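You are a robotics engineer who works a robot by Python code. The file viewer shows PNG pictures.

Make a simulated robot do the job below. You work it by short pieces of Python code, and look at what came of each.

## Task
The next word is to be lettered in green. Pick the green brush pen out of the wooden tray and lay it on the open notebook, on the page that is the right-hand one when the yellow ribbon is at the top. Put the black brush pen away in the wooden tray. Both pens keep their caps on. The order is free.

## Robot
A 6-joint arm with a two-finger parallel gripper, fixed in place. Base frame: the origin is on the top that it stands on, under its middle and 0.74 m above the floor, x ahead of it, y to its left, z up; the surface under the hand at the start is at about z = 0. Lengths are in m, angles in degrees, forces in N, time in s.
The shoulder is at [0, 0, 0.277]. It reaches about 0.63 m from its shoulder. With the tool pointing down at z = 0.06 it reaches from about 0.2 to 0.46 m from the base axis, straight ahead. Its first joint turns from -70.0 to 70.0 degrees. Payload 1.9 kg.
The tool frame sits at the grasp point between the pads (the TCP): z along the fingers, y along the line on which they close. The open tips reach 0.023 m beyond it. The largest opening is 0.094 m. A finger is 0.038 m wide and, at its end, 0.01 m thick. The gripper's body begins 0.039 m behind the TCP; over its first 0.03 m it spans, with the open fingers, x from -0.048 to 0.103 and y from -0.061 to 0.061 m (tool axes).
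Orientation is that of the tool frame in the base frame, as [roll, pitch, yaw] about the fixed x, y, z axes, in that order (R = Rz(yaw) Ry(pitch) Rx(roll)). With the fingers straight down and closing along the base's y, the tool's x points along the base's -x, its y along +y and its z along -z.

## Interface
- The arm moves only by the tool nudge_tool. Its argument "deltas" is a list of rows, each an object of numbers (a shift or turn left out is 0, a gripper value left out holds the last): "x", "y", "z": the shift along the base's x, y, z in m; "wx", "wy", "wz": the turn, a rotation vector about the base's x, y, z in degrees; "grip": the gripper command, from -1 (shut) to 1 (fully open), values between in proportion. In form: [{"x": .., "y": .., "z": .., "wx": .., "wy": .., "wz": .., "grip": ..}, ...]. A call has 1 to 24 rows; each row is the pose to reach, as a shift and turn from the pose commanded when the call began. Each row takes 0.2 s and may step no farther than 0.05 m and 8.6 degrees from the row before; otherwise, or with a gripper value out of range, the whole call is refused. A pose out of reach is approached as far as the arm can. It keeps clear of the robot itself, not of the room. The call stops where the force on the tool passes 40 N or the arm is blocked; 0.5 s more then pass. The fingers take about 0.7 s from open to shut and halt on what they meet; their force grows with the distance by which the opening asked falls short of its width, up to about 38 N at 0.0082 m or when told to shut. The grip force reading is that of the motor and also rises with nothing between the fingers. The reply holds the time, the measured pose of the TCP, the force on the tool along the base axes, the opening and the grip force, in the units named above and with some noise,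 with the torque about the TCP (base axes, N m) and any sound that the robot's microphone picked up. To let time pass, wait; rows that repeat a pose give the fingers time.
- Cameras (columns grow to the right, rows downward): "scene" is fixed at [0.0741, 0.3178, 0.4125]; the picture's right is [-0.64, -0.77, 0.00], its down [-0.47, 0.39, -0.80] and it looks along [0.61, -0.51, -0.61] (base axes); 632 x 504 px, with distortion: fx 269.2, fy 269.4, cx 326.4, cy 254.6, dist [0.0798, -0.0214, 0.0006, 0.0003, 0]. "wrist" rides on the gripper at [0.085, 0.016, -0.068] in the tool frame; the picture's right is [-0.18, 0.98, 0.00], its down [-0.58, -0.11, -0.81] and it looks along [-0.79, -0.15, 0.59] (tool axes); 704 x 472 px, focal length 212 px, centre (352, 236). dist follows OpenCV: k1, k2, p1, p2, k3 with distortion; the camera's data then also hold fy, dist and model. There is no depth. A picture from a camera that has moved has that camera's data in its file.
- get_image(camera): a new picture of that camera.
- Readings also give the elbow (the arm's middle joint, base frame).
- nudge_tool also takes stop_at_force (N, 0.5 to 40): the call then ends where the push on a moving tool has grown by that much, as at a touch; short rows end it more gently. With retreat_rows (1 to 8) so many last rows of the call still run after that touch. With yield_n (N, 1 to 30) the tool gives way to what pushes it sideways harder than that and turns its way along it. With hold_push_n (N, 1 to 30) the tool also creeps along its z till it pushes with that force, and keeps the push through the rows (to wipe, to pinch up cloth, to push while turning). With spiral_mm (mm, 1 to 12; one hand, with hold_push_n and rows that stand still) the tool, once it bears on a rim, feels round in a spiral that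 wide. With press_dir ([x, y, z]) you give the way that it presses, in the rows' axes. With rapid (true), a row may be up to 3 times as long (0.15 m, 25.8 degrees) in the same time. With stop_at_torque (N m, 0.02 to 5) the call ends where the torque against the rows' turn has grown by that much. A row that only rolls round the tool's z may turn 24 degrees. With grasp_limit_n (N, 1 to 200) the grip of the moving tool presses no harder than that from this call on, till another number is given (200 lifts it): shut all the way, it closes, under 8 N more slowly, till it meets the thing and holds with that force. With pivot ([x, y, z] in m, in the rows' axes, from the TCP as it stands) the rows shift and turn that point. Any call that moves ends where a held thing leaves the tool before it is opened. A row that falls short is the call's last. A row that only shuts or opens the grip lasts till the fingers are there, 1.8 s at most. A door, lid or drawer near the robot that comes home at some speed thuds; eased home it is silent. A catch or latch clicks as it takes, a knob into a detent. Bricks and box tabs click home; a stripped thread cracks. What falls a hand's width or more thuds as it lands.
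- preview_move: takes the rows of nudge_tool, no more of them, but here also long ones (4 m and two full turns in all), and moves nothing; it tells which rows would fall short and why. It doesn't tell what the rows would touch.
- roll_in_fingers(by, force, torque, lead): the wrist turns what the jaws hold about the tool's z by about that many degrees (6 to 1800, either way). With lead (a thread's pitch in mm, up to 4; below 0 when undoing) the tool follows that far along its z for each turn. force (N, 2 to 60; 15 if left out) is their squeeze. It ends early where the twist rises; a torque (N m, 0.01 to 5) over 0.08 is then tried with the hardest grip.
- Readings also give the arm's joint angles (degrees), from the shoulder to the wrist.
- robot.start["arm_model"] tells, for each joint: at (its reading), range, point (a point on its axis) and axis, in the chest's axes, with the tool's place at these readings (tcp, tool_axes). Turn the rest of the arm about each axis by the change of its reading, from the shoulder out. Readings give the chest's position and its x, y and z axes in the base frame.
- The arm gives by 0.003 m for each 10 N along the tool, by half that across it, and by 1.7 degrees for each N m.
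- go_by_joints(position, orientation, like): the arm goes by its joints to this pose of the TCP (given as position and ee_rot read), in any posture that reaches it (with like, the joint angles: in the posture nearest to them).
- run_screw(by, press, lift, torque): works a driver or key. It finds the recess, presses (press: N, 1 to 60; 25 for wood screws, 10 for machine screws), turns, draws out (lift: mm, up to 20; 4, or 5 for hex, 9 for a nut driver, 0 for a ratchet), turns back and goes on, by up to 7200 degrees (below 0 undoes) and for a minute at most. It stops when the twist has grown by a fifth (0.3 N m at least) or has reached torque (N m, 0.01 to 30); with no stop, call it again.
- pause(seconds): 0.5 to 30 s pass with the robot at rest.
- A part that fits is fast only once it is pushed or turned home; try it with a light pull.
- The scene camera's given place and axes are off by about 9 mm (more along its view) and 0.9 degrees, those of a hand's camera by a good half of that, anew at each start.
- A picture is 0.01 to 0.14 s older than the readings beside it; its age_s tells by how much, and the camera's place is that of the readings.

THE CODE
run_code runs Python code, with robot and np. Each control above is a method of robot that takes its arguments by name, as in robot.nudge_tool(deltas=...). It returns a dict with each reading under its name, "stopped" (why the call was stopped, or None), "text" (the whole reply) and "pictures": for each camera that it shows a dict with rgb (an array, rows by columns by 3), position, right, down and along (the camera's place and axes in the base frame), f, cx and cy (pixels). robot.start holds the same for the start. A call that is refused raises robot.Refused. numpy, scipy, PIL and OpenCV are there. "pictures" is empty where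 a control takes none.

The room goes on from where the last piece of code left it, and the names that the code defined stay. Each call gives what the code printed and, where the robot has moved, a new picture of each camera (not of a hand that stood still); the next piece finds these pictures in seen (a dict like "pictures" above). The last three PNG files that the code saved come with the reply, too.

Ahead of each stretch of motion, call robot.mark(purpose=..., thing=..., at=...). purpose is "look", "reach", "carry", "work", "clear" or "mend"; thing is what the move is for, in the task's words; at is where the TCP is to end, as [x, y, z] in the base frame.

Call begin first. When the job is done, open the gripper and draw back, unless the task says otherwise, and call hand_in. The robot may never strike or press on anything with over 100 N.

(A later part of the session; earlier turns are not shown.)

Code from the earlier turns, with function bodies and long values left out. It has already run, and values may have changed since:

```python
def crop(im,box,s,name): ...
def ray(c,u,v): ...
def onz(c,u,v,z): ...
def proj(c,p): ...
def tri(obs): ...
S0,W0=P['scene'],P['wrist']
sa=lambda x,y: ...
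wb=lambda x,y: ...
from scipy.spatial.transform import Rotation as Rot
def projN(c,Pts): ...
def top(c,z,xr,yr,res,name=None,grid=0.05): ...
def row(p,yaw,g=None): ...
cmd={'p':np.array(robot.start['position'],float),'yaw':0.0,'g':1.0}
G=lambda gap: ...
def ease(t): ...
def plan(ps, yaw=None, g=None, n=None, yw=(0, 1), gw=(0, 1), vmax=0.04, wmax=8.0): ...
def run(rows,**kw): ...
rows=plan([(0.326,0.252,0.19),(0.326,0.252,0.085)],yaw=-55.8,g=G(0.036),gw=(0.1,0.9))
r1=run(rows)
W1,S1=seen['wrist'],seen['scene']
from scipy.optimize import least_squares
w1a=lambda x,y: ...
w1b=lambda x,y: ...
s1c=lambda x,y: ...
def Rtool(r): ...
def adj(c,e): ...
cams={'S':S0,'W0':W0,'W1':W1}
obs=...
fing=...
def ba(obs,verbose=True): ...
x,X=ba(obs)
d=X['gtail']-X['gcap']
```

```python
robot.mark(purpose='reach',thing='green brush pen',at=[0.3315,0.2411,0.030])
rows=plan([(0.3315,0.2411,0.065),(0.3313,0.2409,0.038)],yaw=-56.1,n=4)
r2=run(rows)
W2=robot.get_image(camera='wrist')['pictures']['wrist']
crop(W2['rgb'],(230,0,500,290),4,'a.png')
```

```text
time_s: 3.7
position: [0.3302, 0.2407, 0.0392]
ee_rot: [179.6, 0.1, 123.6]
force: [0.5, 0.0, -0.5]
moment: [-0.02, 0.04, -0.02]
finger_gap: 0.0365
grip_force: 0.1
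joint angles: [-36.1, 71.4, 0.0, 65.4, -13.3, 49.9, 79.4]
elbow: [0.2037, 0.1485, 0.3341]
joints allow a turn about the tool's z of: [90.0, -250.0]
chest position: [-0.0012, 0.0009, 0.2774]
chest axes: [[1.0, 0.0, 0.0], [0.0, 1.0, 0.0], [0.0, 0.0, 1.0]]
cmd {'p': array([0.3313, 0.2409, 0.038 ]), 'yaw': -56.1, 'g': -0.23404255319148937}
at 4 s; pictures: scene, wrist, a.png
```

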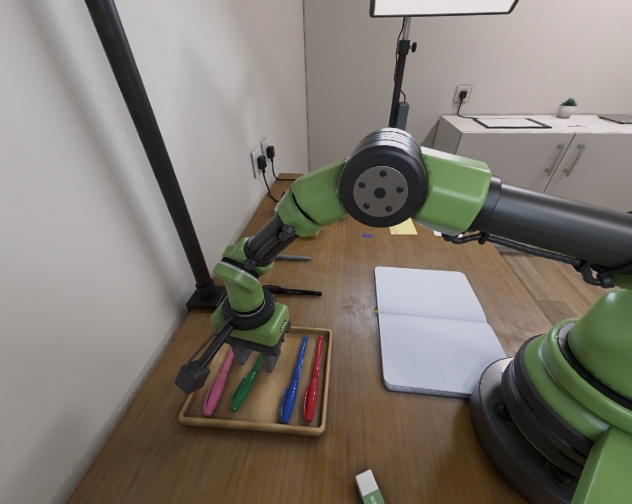

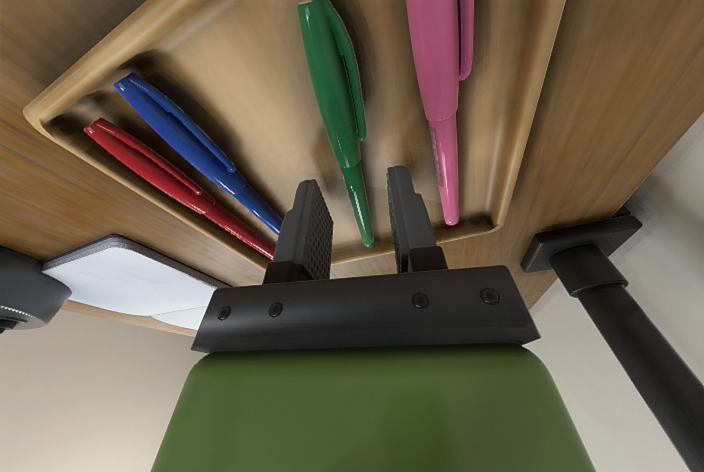

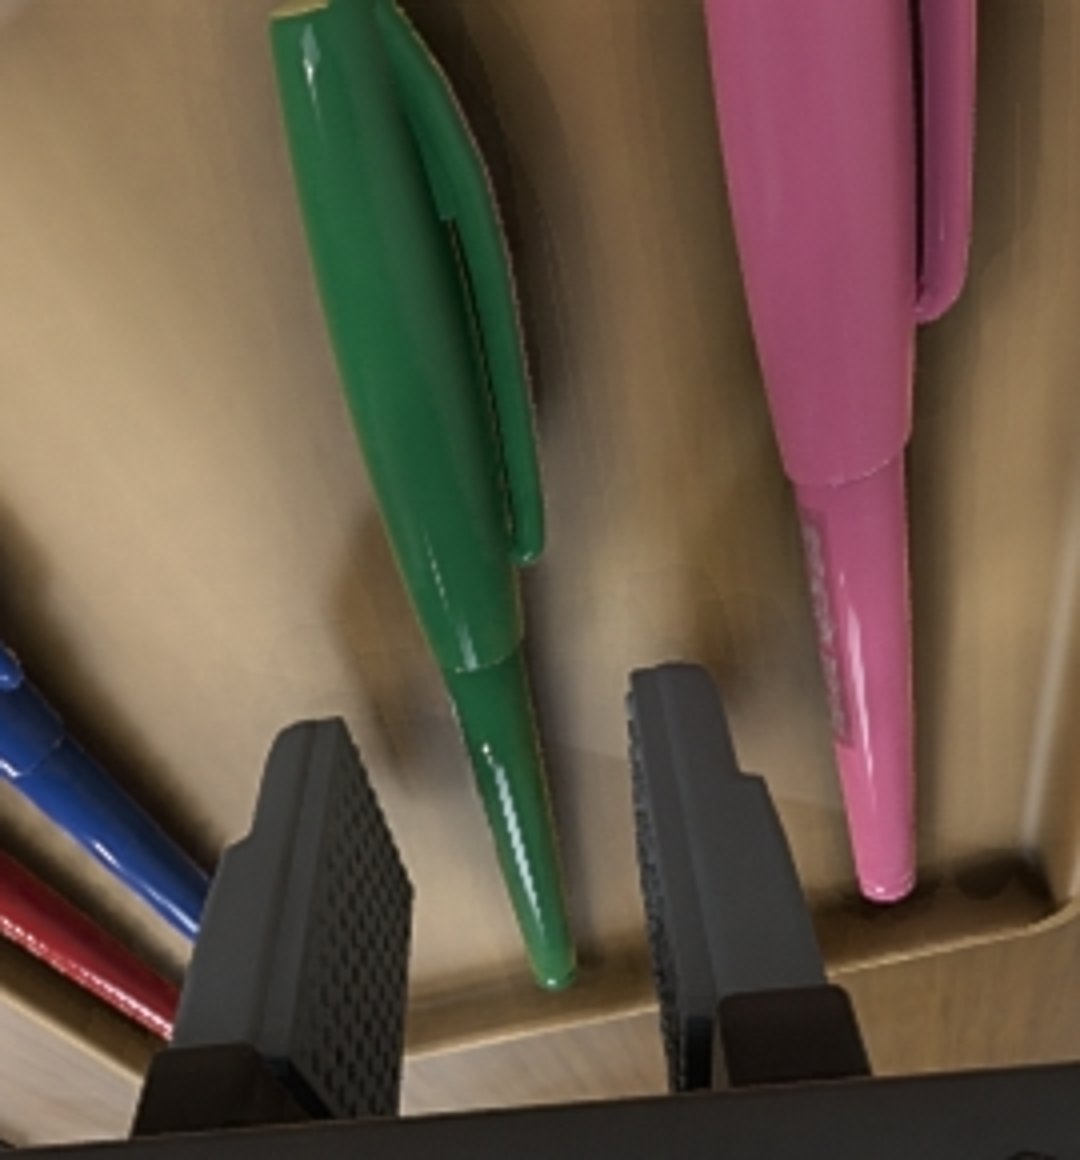

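```python
w2a=lambda x,y:(230+x/4-0.5,y/4-0.5)
cams['W2']=W2
obs['gcap']['W2']=w2a(326,4)
obs['gjun']['W2']=w2a(482,655)
obs['gtail']['W2']=w2a(555,978)
obs['pjun']['W2']=w2a(847,462)
obs['ptail']['W2']=w2a(888,888)
obs['bjun']['W2']=w2a(42,755)
obs['trFL']['W2']=w2a(1075,908)
obs['gclip']={'W1':w1a(405,470),'W2':w2a(527,558),'W0':wb(963,326)}
obs['pclip']={'W1':w1a(678,294),'W2':w2a(932,312),'W0':wb(1072,386)}
x,X=ba(obs)
Rt=Rtool(r2)
for k in ['gcap','gjun','gtail']: print(k,Rt.T@(X[k]-r2['position']))
W2a=adj(W2,x[6:12])
for xt in (0.019,0.01,0,-0.01,-0.019):
    print(xt,[(proj(W2a,np.array(r2['position'])+Rt@np.array([xt,s*0.019,0.023]))+0.5-[230,0])*4 for s in (-1,1)])
```

```text
cost 21.822378983816492 153 S [ 0.0014  0.0033 -0.0094] [ 0.4572  0.0724 -0.0456] W [-0.0015 -0.0024  0.0001] [-0.2404 -0.1068  0.1628] [0.0189 0.0228 0.0007]
gcap [0.2876 0.3063 0.0091] [0.0008 0.001  0.0027]
gjun [0.3198 0.259  0.0109] [0.0008 0.001  0.0023]
gtail [0.3628 0.1946 0.0101] [0.001  0.0013 0.0022]
pjun [0.3464 0.2962 0.0119] [0.0011 0.0009 0.0027]
ptail [0.4041 0.2422 0.01  ] [0.0014 0.0012 0.0023]
pcap [0.3053 0.3355 0.01  ] [0.0015 0.0013 0.0039]
bcap [0.2284 0.2606 0.0116] [0.0011 0.0012 0.0025]
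bjun [0.2672 0.2175 0.0094] [0.0009 0.0012 0.0022]
btail [0.321  0.1583 0.0064] [0.0027 0.002  0.006 ]
rcap [0.2086 0.2341 0.0102] [0.0011 0.0013 0.0024]
rjun [0.2492 0.1935 0.0113] [0.0009 0.0012 0.0023]
rtail [0.3052 0.1355 0.0063] [0.0024 0.0023 0.006 ]
ktail [0.3875 0.0659 0.0047] [0.002  0.0021 0.0028]
kcap [ 0.4928  0.1608 -0.0011] [0.0109 0.0037 0.0121]
trFL [0.4341 0.2531 0.0137] [0.002  0.0014 0.0025]
trFR [0.2988 0.1184 0.0133] [0.0024 0.0026 0.006 ]
trNR [0.1886 0.2293 0.0111] [0.0013 0.0013 0.0023]
trNL [0.3225 0.3632 0.011 ] [0.0017 0.0015 0.004 ]
spine [0.2742 0.0146 0.008 ] [0.0016 0.0019 0.0026]
nbNT [0.1756 0.1136 0.0113] [0.0015 0.0018 0.0025]
lamp1 [0.5285 0.2098 0.0092] [0.0109 0.0023 0.0107]
gclip [0.319  0.2749 0.0146] [0.0008 0.001  0.0026]
pclip [0.3423 0.3102 0.016 ] [0.0015 0.001  0.0035]
[-0.3  0.5 -0.3  1.2  1.5 -0.6  0.6 -1.4]
gcap [0.0782 0.0006 0.03  ]
gjun [0.0211 0.0013 0.0283]
gtail [-0.0564  0.0014  0.0292]
0.019 [array([329.587, 717.337]), array([622.7861, 671.7559])]
0.01 [array([351.2937, 768.7094]), array([626.8806, 728.6443])]
0 [array([372.5149, 818.9328]), array([630.8576, 783.9007])]
-0.01 [array([391.2122, 863.1832]), array([634.3406, 832.2933])]
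-0.019 [array([406.2351, 898.7374]), array([637.125 , 870.9792])]
at 4 s; pictures: none, as the robot has not moved
```

```python
rows=[{'x':0.0006,'y':0.0004,'z':-0.005},{'x':0.001,'y':0.0007,'z':-0.0095}]
r3=run(rows,stop_at_force=3)
if r3['stopped'] is None:
    r3=run([{'grip':-1}],grasp_limit_n=15)
W3=robot.get_image(camera='wrist')['pictures']['wrist']
crop(W3['rgb'],(230,0,500,290),4,'a.png')
```

```text
time_s: 4.6
position: [0.3326, 0.2413, 0.0301]
ee_rot: [179.6, 0.1, 123.7]
force: [0.2, 0.8, -0.9]
moment: [-0.01, -0.02, 0.01]
finger_gap: 0.0365
grip_force: 0.0
joint angles: [-36.1, 73.3, 0.0, 63.6, -13.3, 49.8, 79.5]
elbow: [0.2035, 0.1502, 0.3266]
joints allow a turn about the tool's z of: [90.0, -250.0]
chest position: [-0.0012, 0.0009, 0.2774]
chest axes: [[1.0, 0.0, 0.0], [0.0, 1.0, 0.0], [0.0, 0.0, 1.0]]
cmd {'p': array([0.3323, 0.2416, 0.0285]), 'yaw': -56.1, 'g': -0.23404255319148937}
time_s: 6.4
position: [0.3323, 0.241, 0.0296]
ee_rot: [179.7, 0.1, 123.6]
force: [0.1, -0.2, -0.3]
mean force: [0.08, 0.02, -0.04]
moment: [-0.01, 0.0, -0.02]
finger_gap: 0.0096
grip_force: 20.4
joint angles: [-36.1, 73.3, 0.0, 63.7, -13.2, 49.6, 79.5]
elbow: [0.2035, 0.1502, 0.3266]
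joints allow a turn about the tool's z of: [90.0, -250.0]
chest position: [-0.0012, 0.0009, 0.2774]
chest axes: [[1.0, 0.0, 0.0], [0.0, 1.0, 0.0], [0.0, 0.0, 1.0]]
cmd {'p': array([0.3323, 0.2416, 0.0285]), 'yaw': -56.1, 'g': -1}
at 6 s; pictures: scene, wrist, a.png
```

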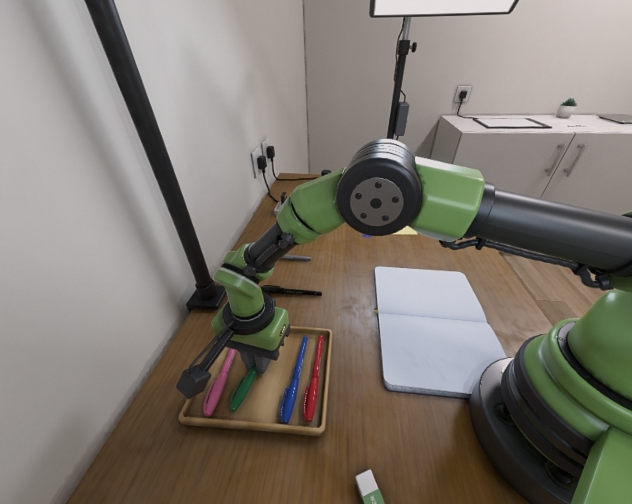

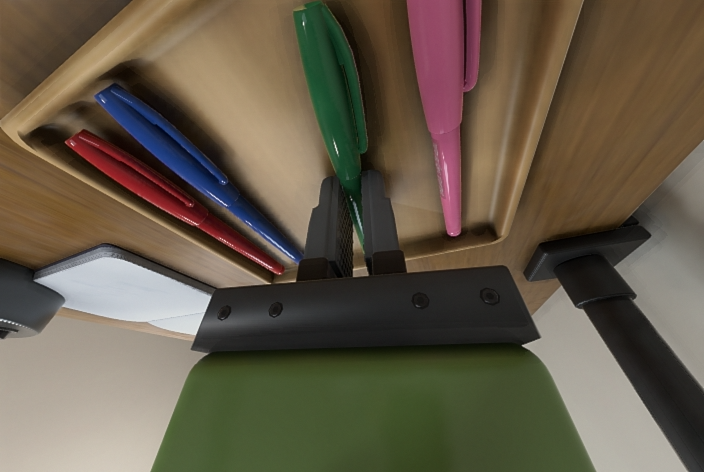

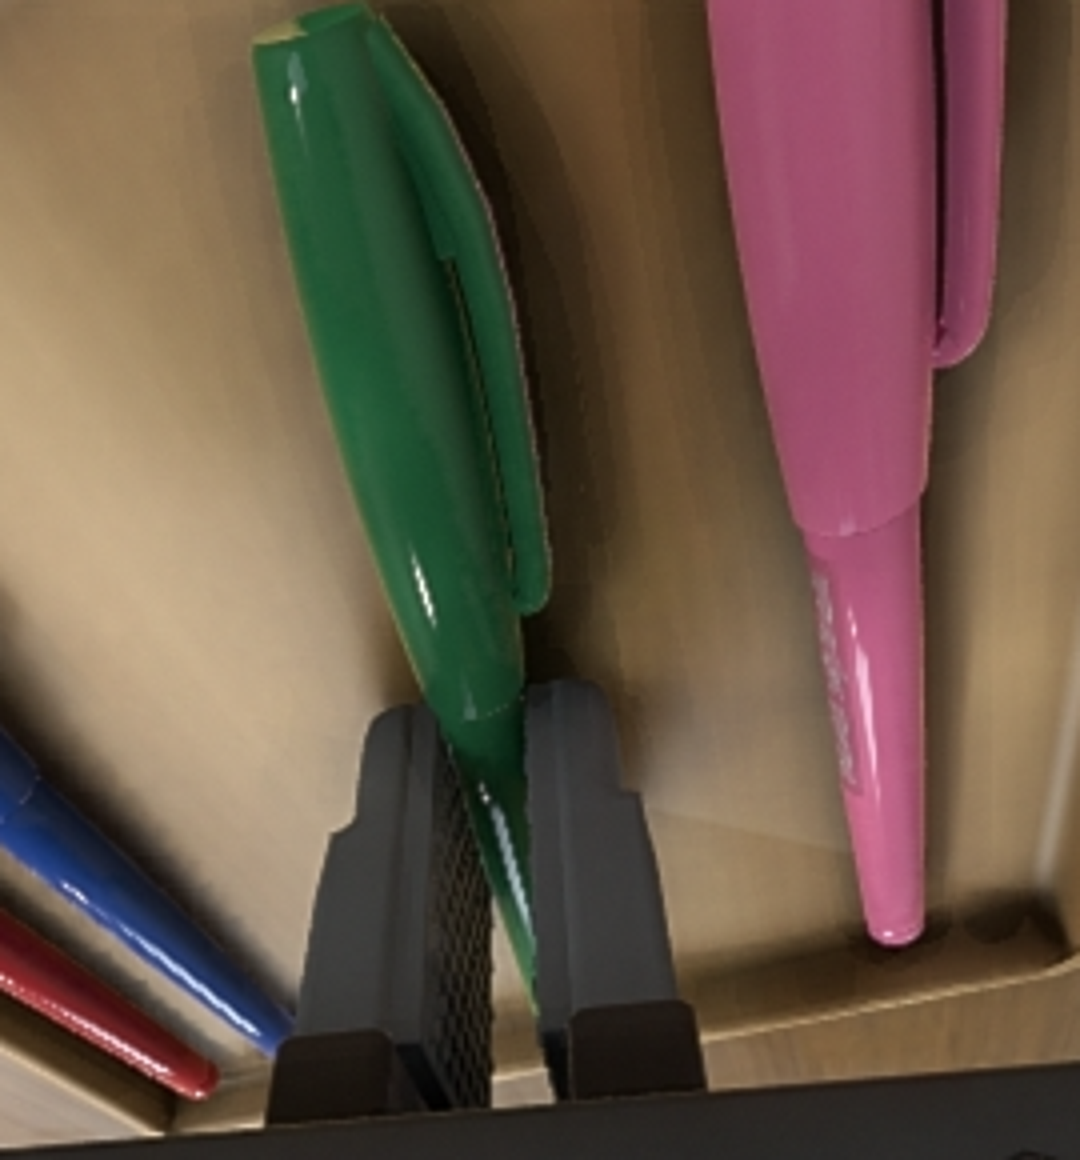

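```python
Sa=adj(S0,x[:6])
cs=[onz(Sa,*sa(*s),0.009) for s in [(876,331),(859,145),(1212,166),(1308,370)]]
print(cs,np.mean(cs,0))
robot.mark(purpose='carry',thing='green brush pen',at=[0.245,-0.109,0.034])
rows=plan([(0.3323,0.2416,0.13),(0.3323,0.2416,0.13),(0.27,-0.02,0.12),(0.245,-0.109,0.13),(0.245,-0.109,0.065)],yaw=-136.6,n=16,yw=(0.15,0.95))
print(len(rows));print(np.array([[q['x'],q['y'],q['z'],q['wz']] for q in rows]))
r4=run(rows)
```

```text
[array([0.2727, 0.0163, 0.009 ]), array([ 0.3743, -0.085 ,  0.009 ]), array([ 0.2335, -0.2252,  0.009 ]), array([ 0.1323, -0.12  ,  0.009 ])] [ 0.2532 -0.1035  0.009 ]
17
[[ -0.      -0.0001   0.0139  -0.    ]
 [ -0.0002  -0.0009   0.0318  -0.    ]
 [ -0.0014  -0.0057   0.0531  -1.3181]
 [ -0.0051  -0.0214   0.0723  -5.0925]
 [ -0.0113  -0.0468   0.0833  -9.9775]
 [ -0.0184  -0.0764   0.0891 -15.8552]
 [ -0.0262  -0.1082   0.0919 -22.5548]
 [ -0.0343  -0.1412   0.0931 -29.8619]
 [ -0.0425  -0.1746   0.093  -37.5299]
 [ -0.0507  -0.2076   0.092  -45.2928]
 [ -0.0587  -0.2395   0.09   -52.8798]
 [ -0.0662  -0.2694   0.0868 -60.0294]
 [ -0.0732  -0.2966   0.0821 -66.5031]
 [ -0.0793  -0.3203   0.0752 -72.0987]
 [ -0.0841  -0.3387   0.0647 -76.6603]
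 [ -0.0867  -0.3486   0.0502 -80.0872]
 [ -0.0873  -0.3506   0.0365 -80.5   ]]
time_s: 10.4
position: [0.2437, -0.1093, 0.0652]
ee_rot: [-179.9, 0.1, 43.5]
force: [0.1, 0.1, 0.0]
moment: [-0.01, -0.01, 0.01]
finger_gap: 0.0097
grip_force: 19.5
joint angles: [24.0, 49.0, 0.0, 121.3, -3.6, 11.5, 110.3]
elbow: [0.193, -0.0854, 0.4268]
joints allow a turn about the tool's z of: [60.0, -280.0]
chest position: [-0.0012, 0.0009, 0.2774]
chest axes: [[1.0, 0.0, 0.0], [0.0, 1.0, 0.0], [0.0, 0.0, 1.0]]
cmd {'p': array([ 0.245, -0.109,  0.065]), 'yaw': -136.6, 'g': -1}
at 10 s; pictures: scene, wrist
```

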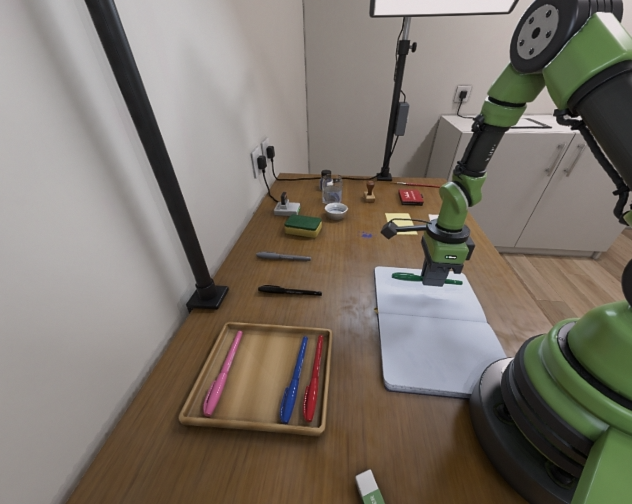

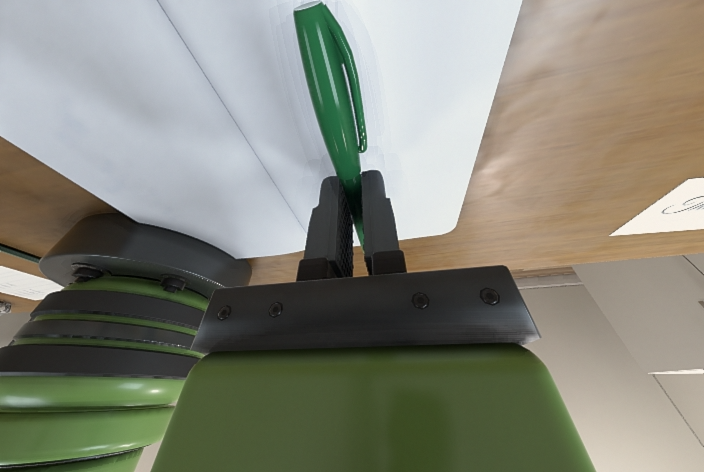

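```python
W4=seen['wrist'];W4a=adj(W4,x[6:12]);W0a=adj(W0,x[6:12])
for z in (0.004,0.008,0.012):
    print(z,'edge',onz(W4a,521.5,0,z),onz(W4a,459,218,z),'spine',onz(W4a,158,0,z),onz(W4a,300,224,z))
    e=[onz(W4a,521.5,0,z),onz(W4a,459,218,z)];s=[onz(W4a,158,0,z),onz(W4a,300,224,z)]
    n=np.array([0.687,-0.727,0])
    print('   n: edge',[round(p@n,4) for p in e],'spine',[round(p@n,4) for p in s],'| S edge',[round(onz(Sa,*sa(*q),z)@n,4) for q in [(890,146),(1190,164)]],'S spine',[round(onz(Sa,*sa(*q),z)@n,4) for q in [(876,331),(1308,370)]],
      '| W0 edge',[round(onz(W0a,*q,z)@n,4) for q in [wb(100,632),(30,93)]],'spine',[round(onz(W0a,*q,z)@n,4) for q in [wb(172,341),wb(0,241)]])
print('tcp n',np.array(r4['position'])@n)
crop(W4['rgb'],(130,0,560,290),3,'a.png')
crop(seen['scene']['rgb'],(350,210,520,400),5,'b.png')
```

```text
0.004 edge [ 0.3444 -0.1249  0.004 ] [ 0.2471 -0.223   0.004 ] spine [ 0.2648 -0.0011  0.004 ] [ 0.1597 -0.1031  0.004 ]
   n: edge [np.float64(0.3273), np.float64(0.3318)] spine [np.float64(0.1828), np.float64(0.1847)] | S edge [np.float64(0.3264), np.float64(0.3308)] S spine [np.float64(0.1799), np.float64(0.1827)] | W0 edge [np.float64(0.328), np.float64(0.3336)] spine [np.float64(0.1813), np.float64(0.182)]
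0.008 edge [ 0.3435 -0.1228  0.008 ] [ 0.2493 -0.2179  0.008 ] spine [ 0.2665 -0.003   0.008 ] [ 0.1647 -0.1017  0.008 ]
   n: edge [np.float64(0.3253), np.float64(0.3297)] spine [np.float64(0.1853), np.float64(0.1871)] | S edge [np.float64(0.3214), np.float64(0.3257)] S spine [np.float64(0.1764), np.float64(0.1791)] | W0 edge [np.float64(0.3238), np.float64(0.3293)] spine [np.float64(0.1788), np.float64(0.1795)]
0.012 edge [ 0.3427 -0.1208  0.012 ] [ 0.2516 -0.2127  0.012 ] spine [ 0.2682 -0.0048  0.012 ] [ 0.1697 -0.1004  0.012 ]
   n: edge [np.float64(0.3233), np.float64(0.3275)] spine [np.float64(0.1878), np.float64(0.1895)] | S edge [np.float64(0.3164), np.float64(0.3207)] S spine [np.float64(0.1728), np.float64(0.1754)] | W0 edge [np.float64(0.3196), np.float64(0.325)] spine [np.float64(0.1763), np.float64(0.177)]
tcp n 0.24688300000000002
at 10 s; pictures: a.png, b.png
```

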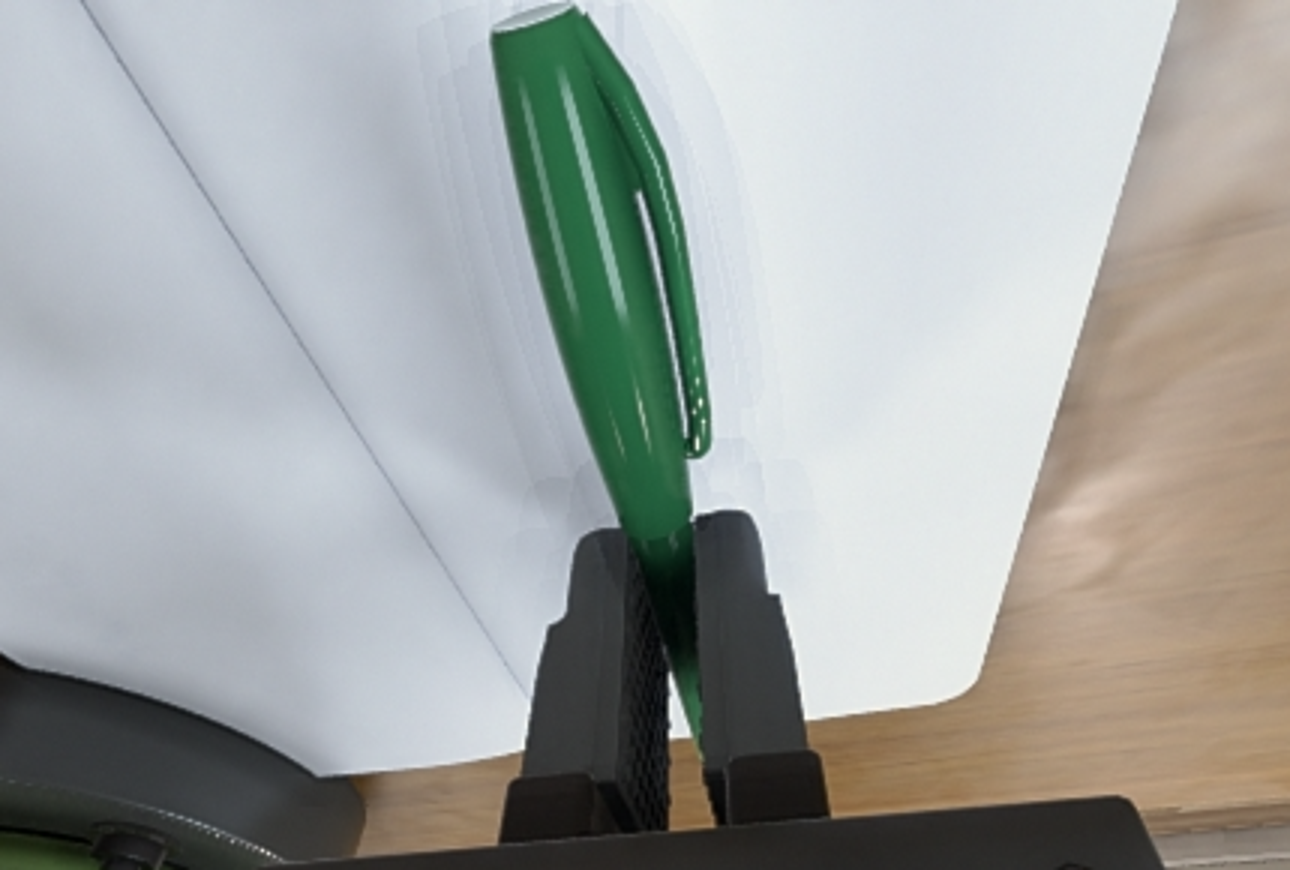

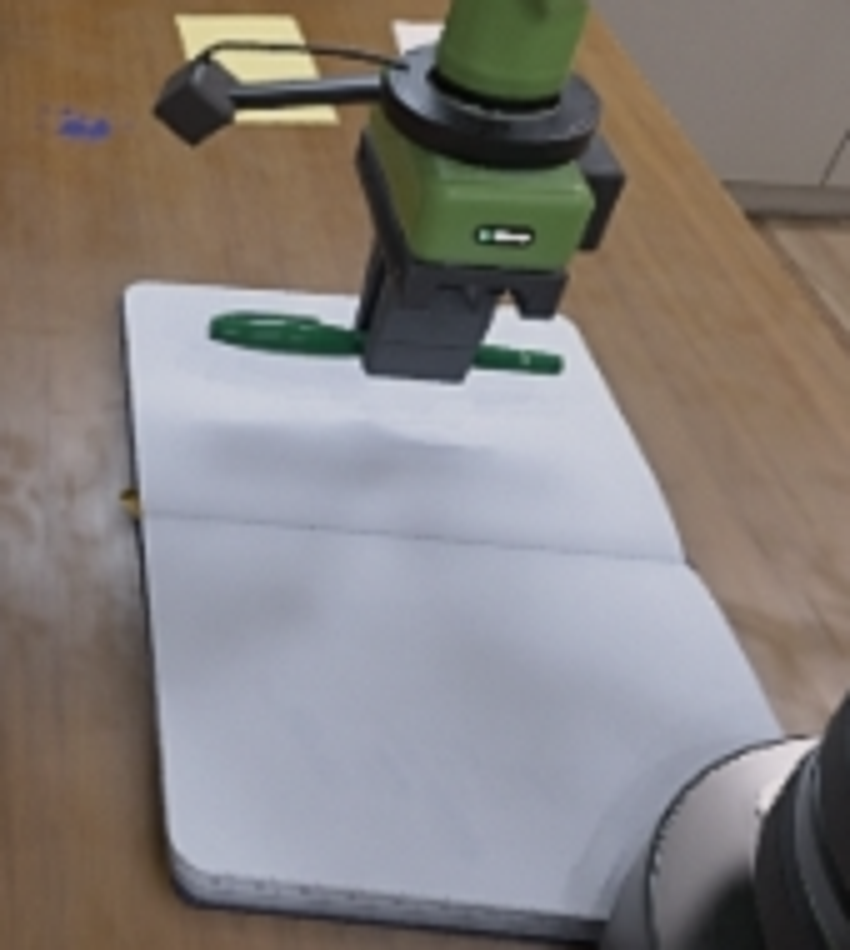

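```python
robot.mark(purpose='carry',thing='green brush pen',at=[0.250,-0.114,0.032])
rows=plan([(0.250,-0.114,0.055),(0.250,-0.114,0.039)],n=3)
z0=rows[-1]
rows+=[dict(z0,z=z0['z']-0.0015*i) for i in range(1,8)]
r5=run(rows,stop_at_force=2)
W5=robot.get_image(camera='wrist')['pictures']['wrist']
crop(W5['rgb'],(230,0,500,290),4,'a.png')
```

```text
time_s: 13.2
position: [0.2508, -0.1154, 0.0345]
ee_rot: [-179.9, 0.1, 43.5]
force: [-0.1, 0.1, -0.1]
moment: [-0.01, 0.01, 0.04]
finger_gap: 0.0097
grip_force: 20.3
joint angles: [24.5, 56.3, 0.0, 117.0, -3.1, 7.8, 111.1]
elbow: [0.2085, -0.0956, 0.4006]
joints allow a turn about the tool's z of: [60.0, -280.0]
chest position: [-0.0012, 0.0009, 0.2774]
chest axes: [[1.0, 0.0, 0.0], [0.0, 1.0, 0.0], [0.0, 0.0, 1.0]]
stopped in row 9: the force on the tool changed by as much as was asked; the commanded pose now lies on the row's line, as far along as the tool got
cmd {'p': array([ 0.2508, -0.1154,  0.0345]), 'yaw': -136.6, 'g': -1}
at 13 s; pictures: scene, wrist, a.png
```

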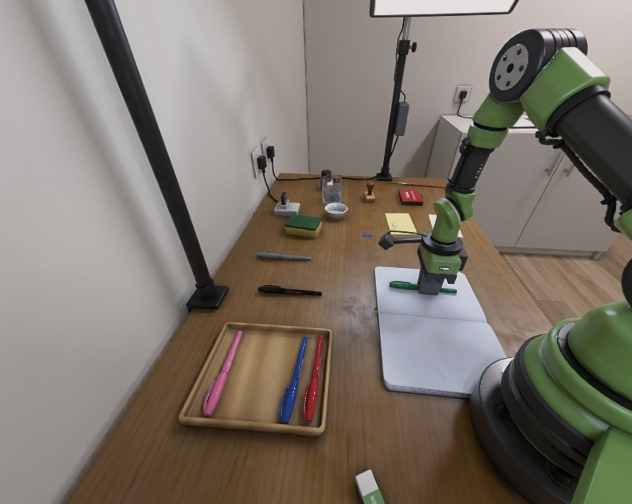

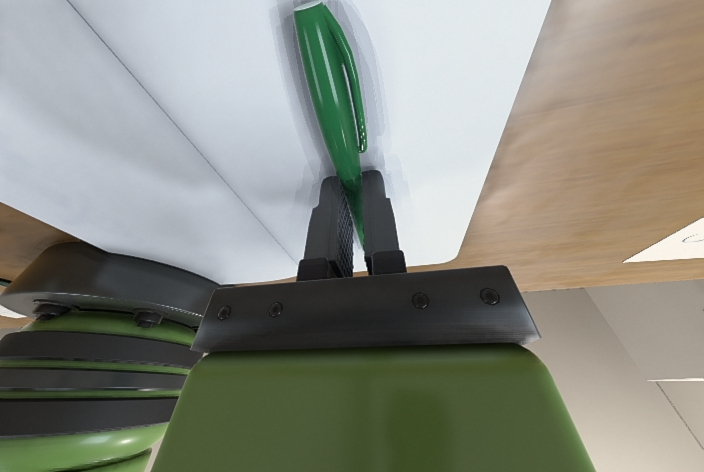

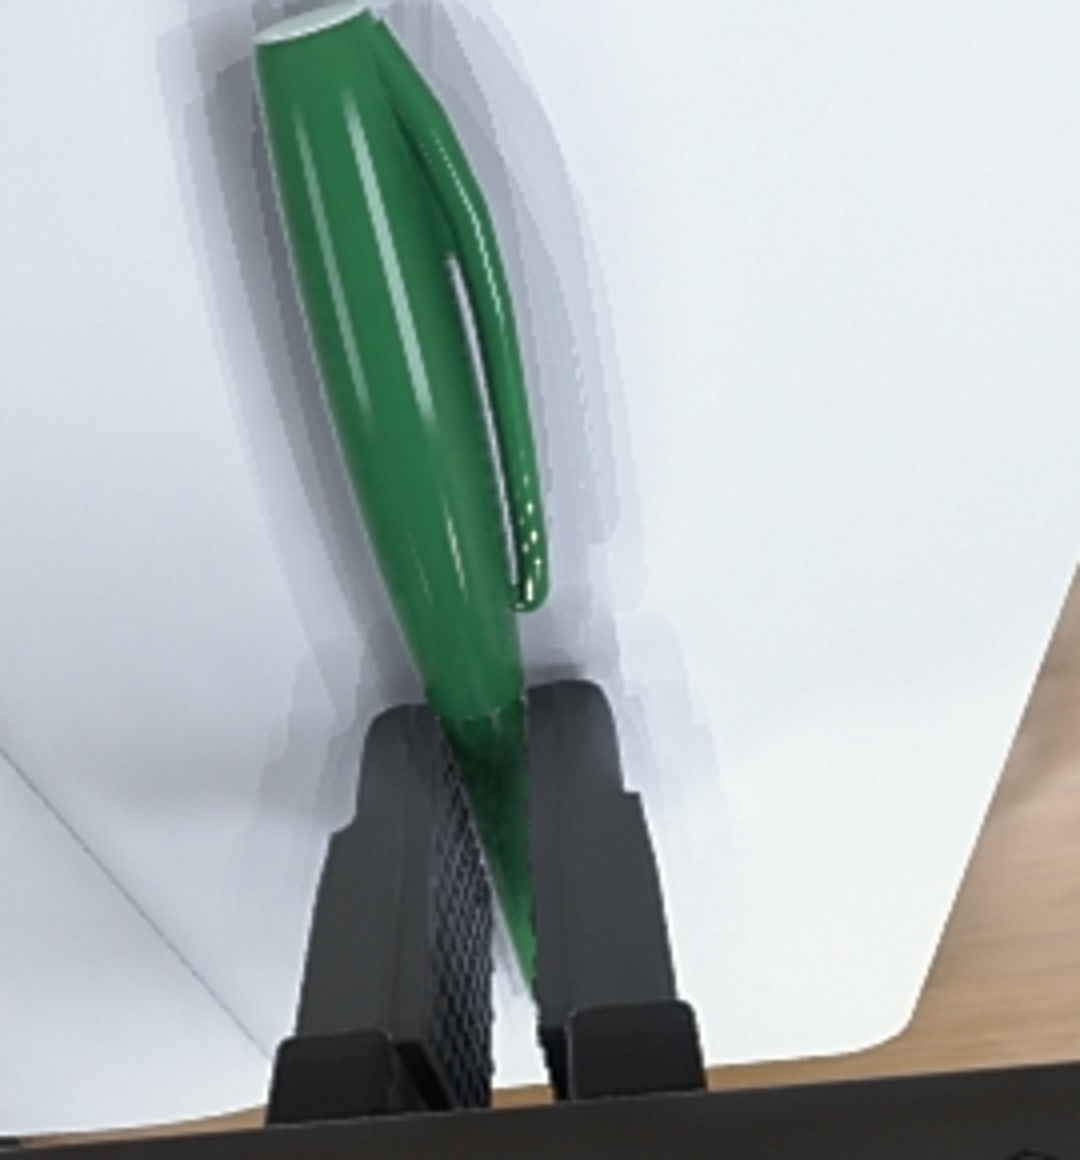

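```python
kc=[onz(Sa,*sa(393,236),0.006),onz(W0a,*wb(738,750),0.006)];kt=[onz(Sa,*sa(648,255),0.005),onz(W0a,*wb(473,611),0.005)]
print(kc,kt);kc=np.mean(kc,0);kt=np.mean(kt,0);d=kc-kt;print(np.linalg.norm(d),np.degrees(np.arctan2(d[1],d[0])))
kg=kt+d/np.linalg.norm(d)*0.056;kyaw=np.degrees(np.arctan2(d[1],d[0]))-180;print(kg,kyaw)
robot.mark(purpose='clear',thing='green brush pen',at=[0.251,-0.115,0.07])
g=G(0.036)
r6=run([{'grip':g},{'z':0.008,'grip':g},{'z':0.022,'grip':g},{'z':0.036,'grip':g}])
robot.mark(purpose='reach',thing='black brush pen',at=[float(kg[0]),float(kg[1]),0.025])
rows=plan([(0.27,-0.09,0.11),(kg[0]-0.015,kg[1]-0.02,0.115),(kg[0],kg[1],0.07)],yaw=kyaw,n=10)
r7=run(rows)
```

```text
[array([0.4858, 0.1636, 0.006 ]), array([0.4866, 0.1621, 0.006 ])] [array([0.3868, 0.0668, 0.005 ]), array([0.389 , 0.0653, 0.005 ])]
0.1380043962227003 44.56430143469224
[0.4278 0.1053 0.0054] -135.43569856530775
time_s: 14.7
position: [0.2483, -0.1126, 0.07]
ee_rot: [-180.0, 0.1, 43.5]
force: [-1.2, 0.8, 0.0]
moment: [-0.06, -0.01, -0.02]
finger_gap: 0.0356
grip_force: 0.1
joint angles: [24.5, 48.3, 0.0, 119.8, -4.1, 13.8, 109.1]
elbow: [0.1903, -0.0846, 0.4298]
joints allow a turn about the tool's z of: [60.0, -280.0]
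chest position: [-0.0012, 0.0009, 0.2774]
chest axes: [[1.0, 0.0, 0.0], [0.0, 1.0, 0.0], [0.0, 0.0, 1.0]]
cmd {'p': array([ 0.2508, -0.1154,  0.0705]), 'yaw': -136.6, 'g': -0.23404255319148937}
time_s: 17.2
position: [0.4261, 0.1074, 0.0711]
ee_rot: [180.0, -0.1, 44.5]
force: [-0.5, -0.7, 0.8]
moment: [-0.01, -0.01, -0.01]
finger_gap: 0.0356
grip_force: 0.1
joint angles: [-14.0, 74.3, 0.0, 47.5, -18.6, 68.3, 130.8]
elbow: [0.2456, 0.0601, 0.3198]
joints allow a turn about the tool's z of: [40.0, -300.0]
chest position: [-0.0012, 0.0009, 0.2774]
chest axes: [[1.0, 0.0, 0.0], [0.0, 1.0, 0.0], [0.0, 0.0, 1.0]]
cmd {'p': array([0.4278, 0.1053, 0.07  ]), 'yaw': -135.43569856530775, 'g': -0.23404255319148937}
at 17 s; pictures: scene, wrist
```

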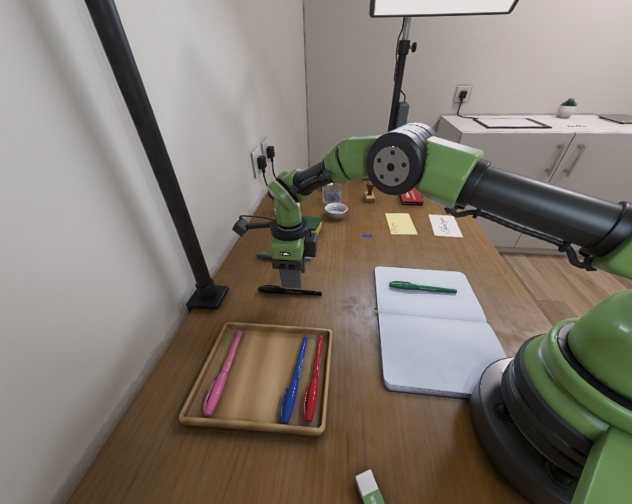

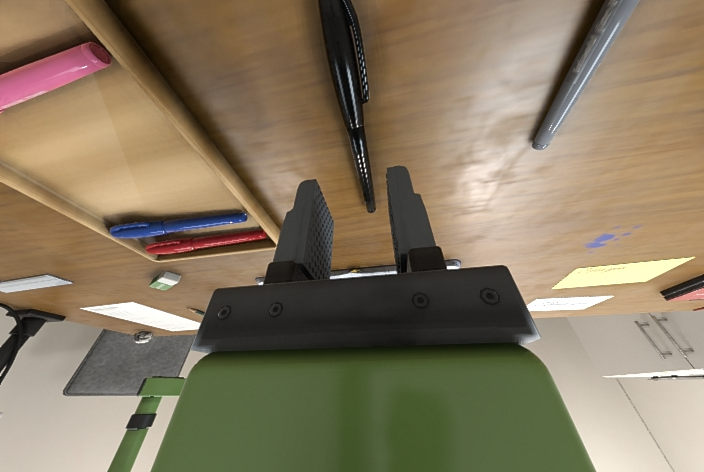

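```python
W7=seen['wrist'];S7=seen['scene']
im=(255*(W7['rgb']/255.)**0.6).astype(np.uint8)
crop(im,(260,0,460,240),5,'a.png')
crop(W7['rgb'],(0,0,320,290),4,'b.png')
crop(S7['rgb'],(240,240,500,340),5,'c.png')
```

```text
at 17 s; pictures: a.png, b.png, c.png
```

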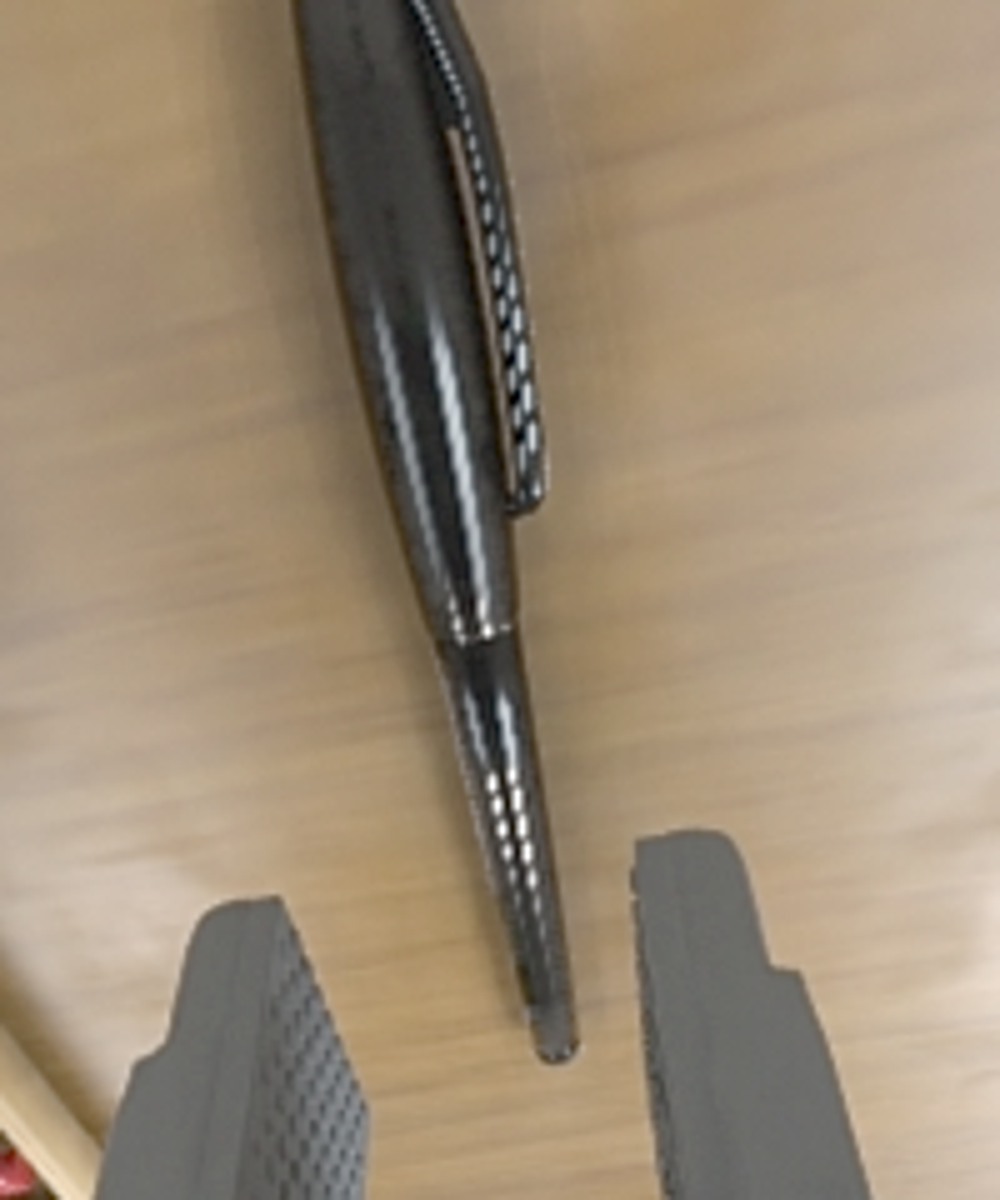

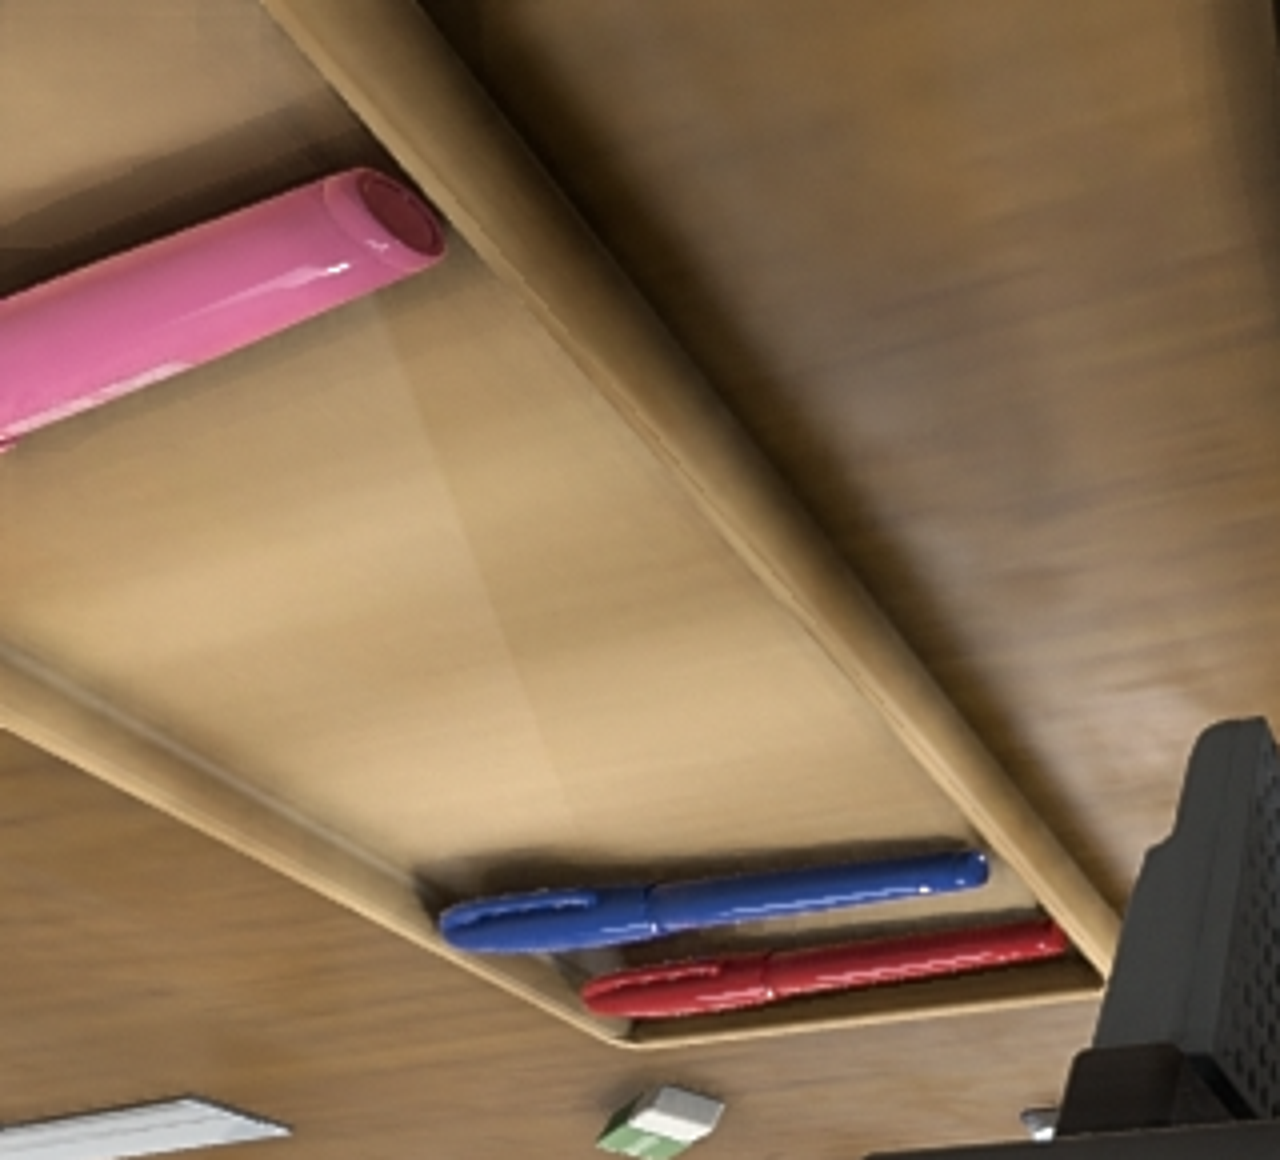

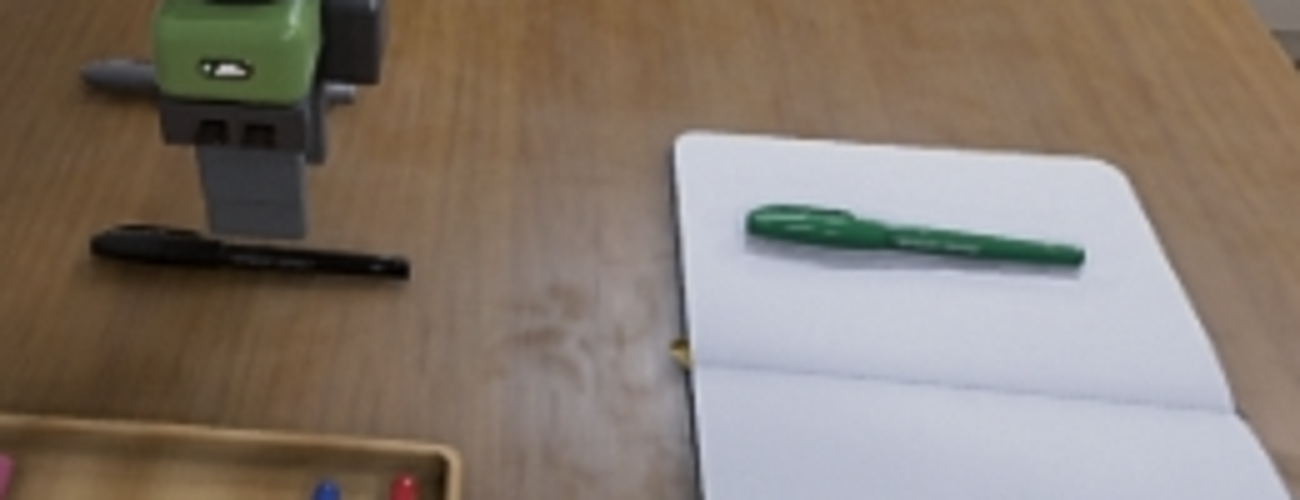

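```python
w7a=lambda x,y:(260+x/5-0.5,y/5-0.5)
w7b=lambda x,y:(x/4-0.5,y/4-0.5)
cams['W7']=W7
obs['ktail']['W7']=w7a(556,1047)
obs['kjun']={'W7':w7a(476,624),'S':sa(500,244),'W0':wb(642,700)}
obs['ptail']['W7']=w7b(402,213)
obs['btail']['W7']=w7b(982,870)
obs['bjun']['W7']=w7b(652,910)
obs['bcap']['W7']=w7b(444,926)
obs['rjun']['W7']=w7b(768,976)
obs['rcap']['W7']=w7b(587,994)
obs['trNR']['W7']=w7b(628,1045)
x,X=ba(obs)
Rt=Rtool(r7);W7a=adj(W7,x[6:12])
for k in ['kcap','kjun','ktail']: print(k,Rt.T@(X[k]-r7['position']))
for z in (0.005,0.007):
    a,b,c=onz(W7a,*w7a(368,10),z),onz(W7a,*w7a(476,624),z),onz(W7a,*w7a(556,1047),z-0.001)
    print(a,b,c,np.degrees(np.arctan2(*(b-c)[1::-1])),np.linalg.norm(b-c))
```

```text
cost 41.19573516173714 175 S [-0.001   0.006  -0.0101] [ 0.7878  0.4187 -0.0086] W [-0.0015 -0.0024  0.0005] [-0.1943 -0.2008  0.161 ] [0.019  0.0227 0.0004]
gcap [0.2876 0.306  0.0087] [0.0008 0.0008 0.0026]
gjun [0.3198 0.2587 0.0104] [0.0008 0.0009 0.0022]
gtail [0.3628 0.194  0.0095] [0.0008 0.0012 0.0021]
pjun [0.3465 0.2958 0.0113] [0.001  0.0008 0.0026]
ptail [0.4063 0.2398 0.0068] [0.0006 0.0007 0.0018]
pcap [0.3052 0.3349 0.0102] [0.0015 0.0011 0.0036]
bcap [0.2288 0.2611 0.0122] [0.0008 0.0007 0.0019]
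bjun [0.2671 0.2186 0.0109] [0.0006 0.0007 0.0019]
btail [0.3203 0.1571 0.0073] [0.0007 0.0007 0.002 ]
rcap [0.2092 0.2351 0.0112] [0.0008 0.0008 0.002 ]
rjun [0.2492 0.194  0.0117] [0.0006 0.0007 0.0019]
rtail [0.3048 0.1353 0.0068] [0.0022 0.0022 0.0058]
ktail [0.3891 0.0632 0.0024] [0.0008 0.0008 0.002 ]
kcap [0.4879 0.1612 0.004 ] [0.0101 0.0035 0.0112]
trFL [0.4346 0.2522 0.0128] [0.002  0.0013 0.0024]
trFR [0.2985 0.1182 0.0136] [0.0021 0.0024 0.0058]
trNR [0.1882 0.2288 0.0107] [0.0009 0.0009 0.002 ]
trNL [0.3224 0.3624 0.0114] [0.0017 0.0013 0.0036]
spine [0.2739 0.0139 0.0075] [0.0011 0.0019 0.0025]
nbNT [0.1754 0.1138 0.0112] [0.0009 0.0016 0.0022]
lamp1 [0.5235 0.2094 0.0138] [0.0102 0.0022 0.01  ]
gclip [0.319  0.2745 0.0141] [0.0007 0.0009 0.0024]
pclip [0.3423 0.3099 0.0157] [0.0014 0.0008 0.0033]
kjun [0.4458 0.1195 0.0064] [0.0008 0.0008 0.0023]
[-0.1  0.5  0.   1.   2.  -0.6  0.6 -1.5]
kcap [0.0817 0.0049 0.0672]
kjun [0.0224 0.0052 0.0648]
ktail [-0.0575  0.0056  0.0686]
[0.4822 0.1551 0.005 ] [0.4452 0.1189 0.005 ] [0.3905 0.0642 0.004 ] 44.9923404361866 0.0774447500665415
[0.4825 0.1551 0.007 ] [0.446  0.1195 0.007 ] [0.3921 0.0656 0.006 ] 44.99137471179572 0.07628905939639313
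at 17 s; pictures: none, as the robot has not moved
```

```python
robot.mark(purpose='reach',thing='black brush pen',at=[0.4302,0.1039,0.025])
dl=np.array([0.4302,0.1039,0.0248])-np.array(r7['position'])
tgt=cmd['p']+dl
rows=plan([tgt+[0,0,0.03],tgt+[0,0,0.004]],yaw=-135.0,n=4)
rows+=[dict(rows[-1],z=rows[-1]['z']-0.002),dict(rows[-1],z=rows[-1]['z']-0.004)]
r8=run(rows,stop_at_force=3)
W8=robot.get_image(camera='wrist')['pictures']['wrist']
crop((255*(W8['rgb']/255.)**0.6).astype(np.uint8),(230,0,500,290),4,'a.png')
```

```text
time_s: 19.7
position: [0.4304, 0.1026, 0.0234]
ee_rot: [-179.9, 0.0, 44.9]
force: [-0.1, -0.2, -0.7]
moment: [0.0, 0.02, 0.04]
finger_gap: 0.0356
grip_force: 0.0
joint angles: [-13.3, 84.1, 0.0, 38.5, -18.2, 67.2, 129.9]
elbow: [0.25, 0.0609, 0.2771]
joints allow a turn about the tool's z of: [40.0, -300.0]
chest position: [-0.0012, 0.0009, 0.2774]
chest axes: [[1.0, 0.0, 0.0], [0.0, 1.0, 0.0], [0.0, 0.0, 1.0]]
cmd {'p': array([0.4319, 0.1018, 0.0237]), 'yaw': -135.0, 'g': -0.23404255319148937}
at 20 s; pictures: scene, wrist, a.png
```

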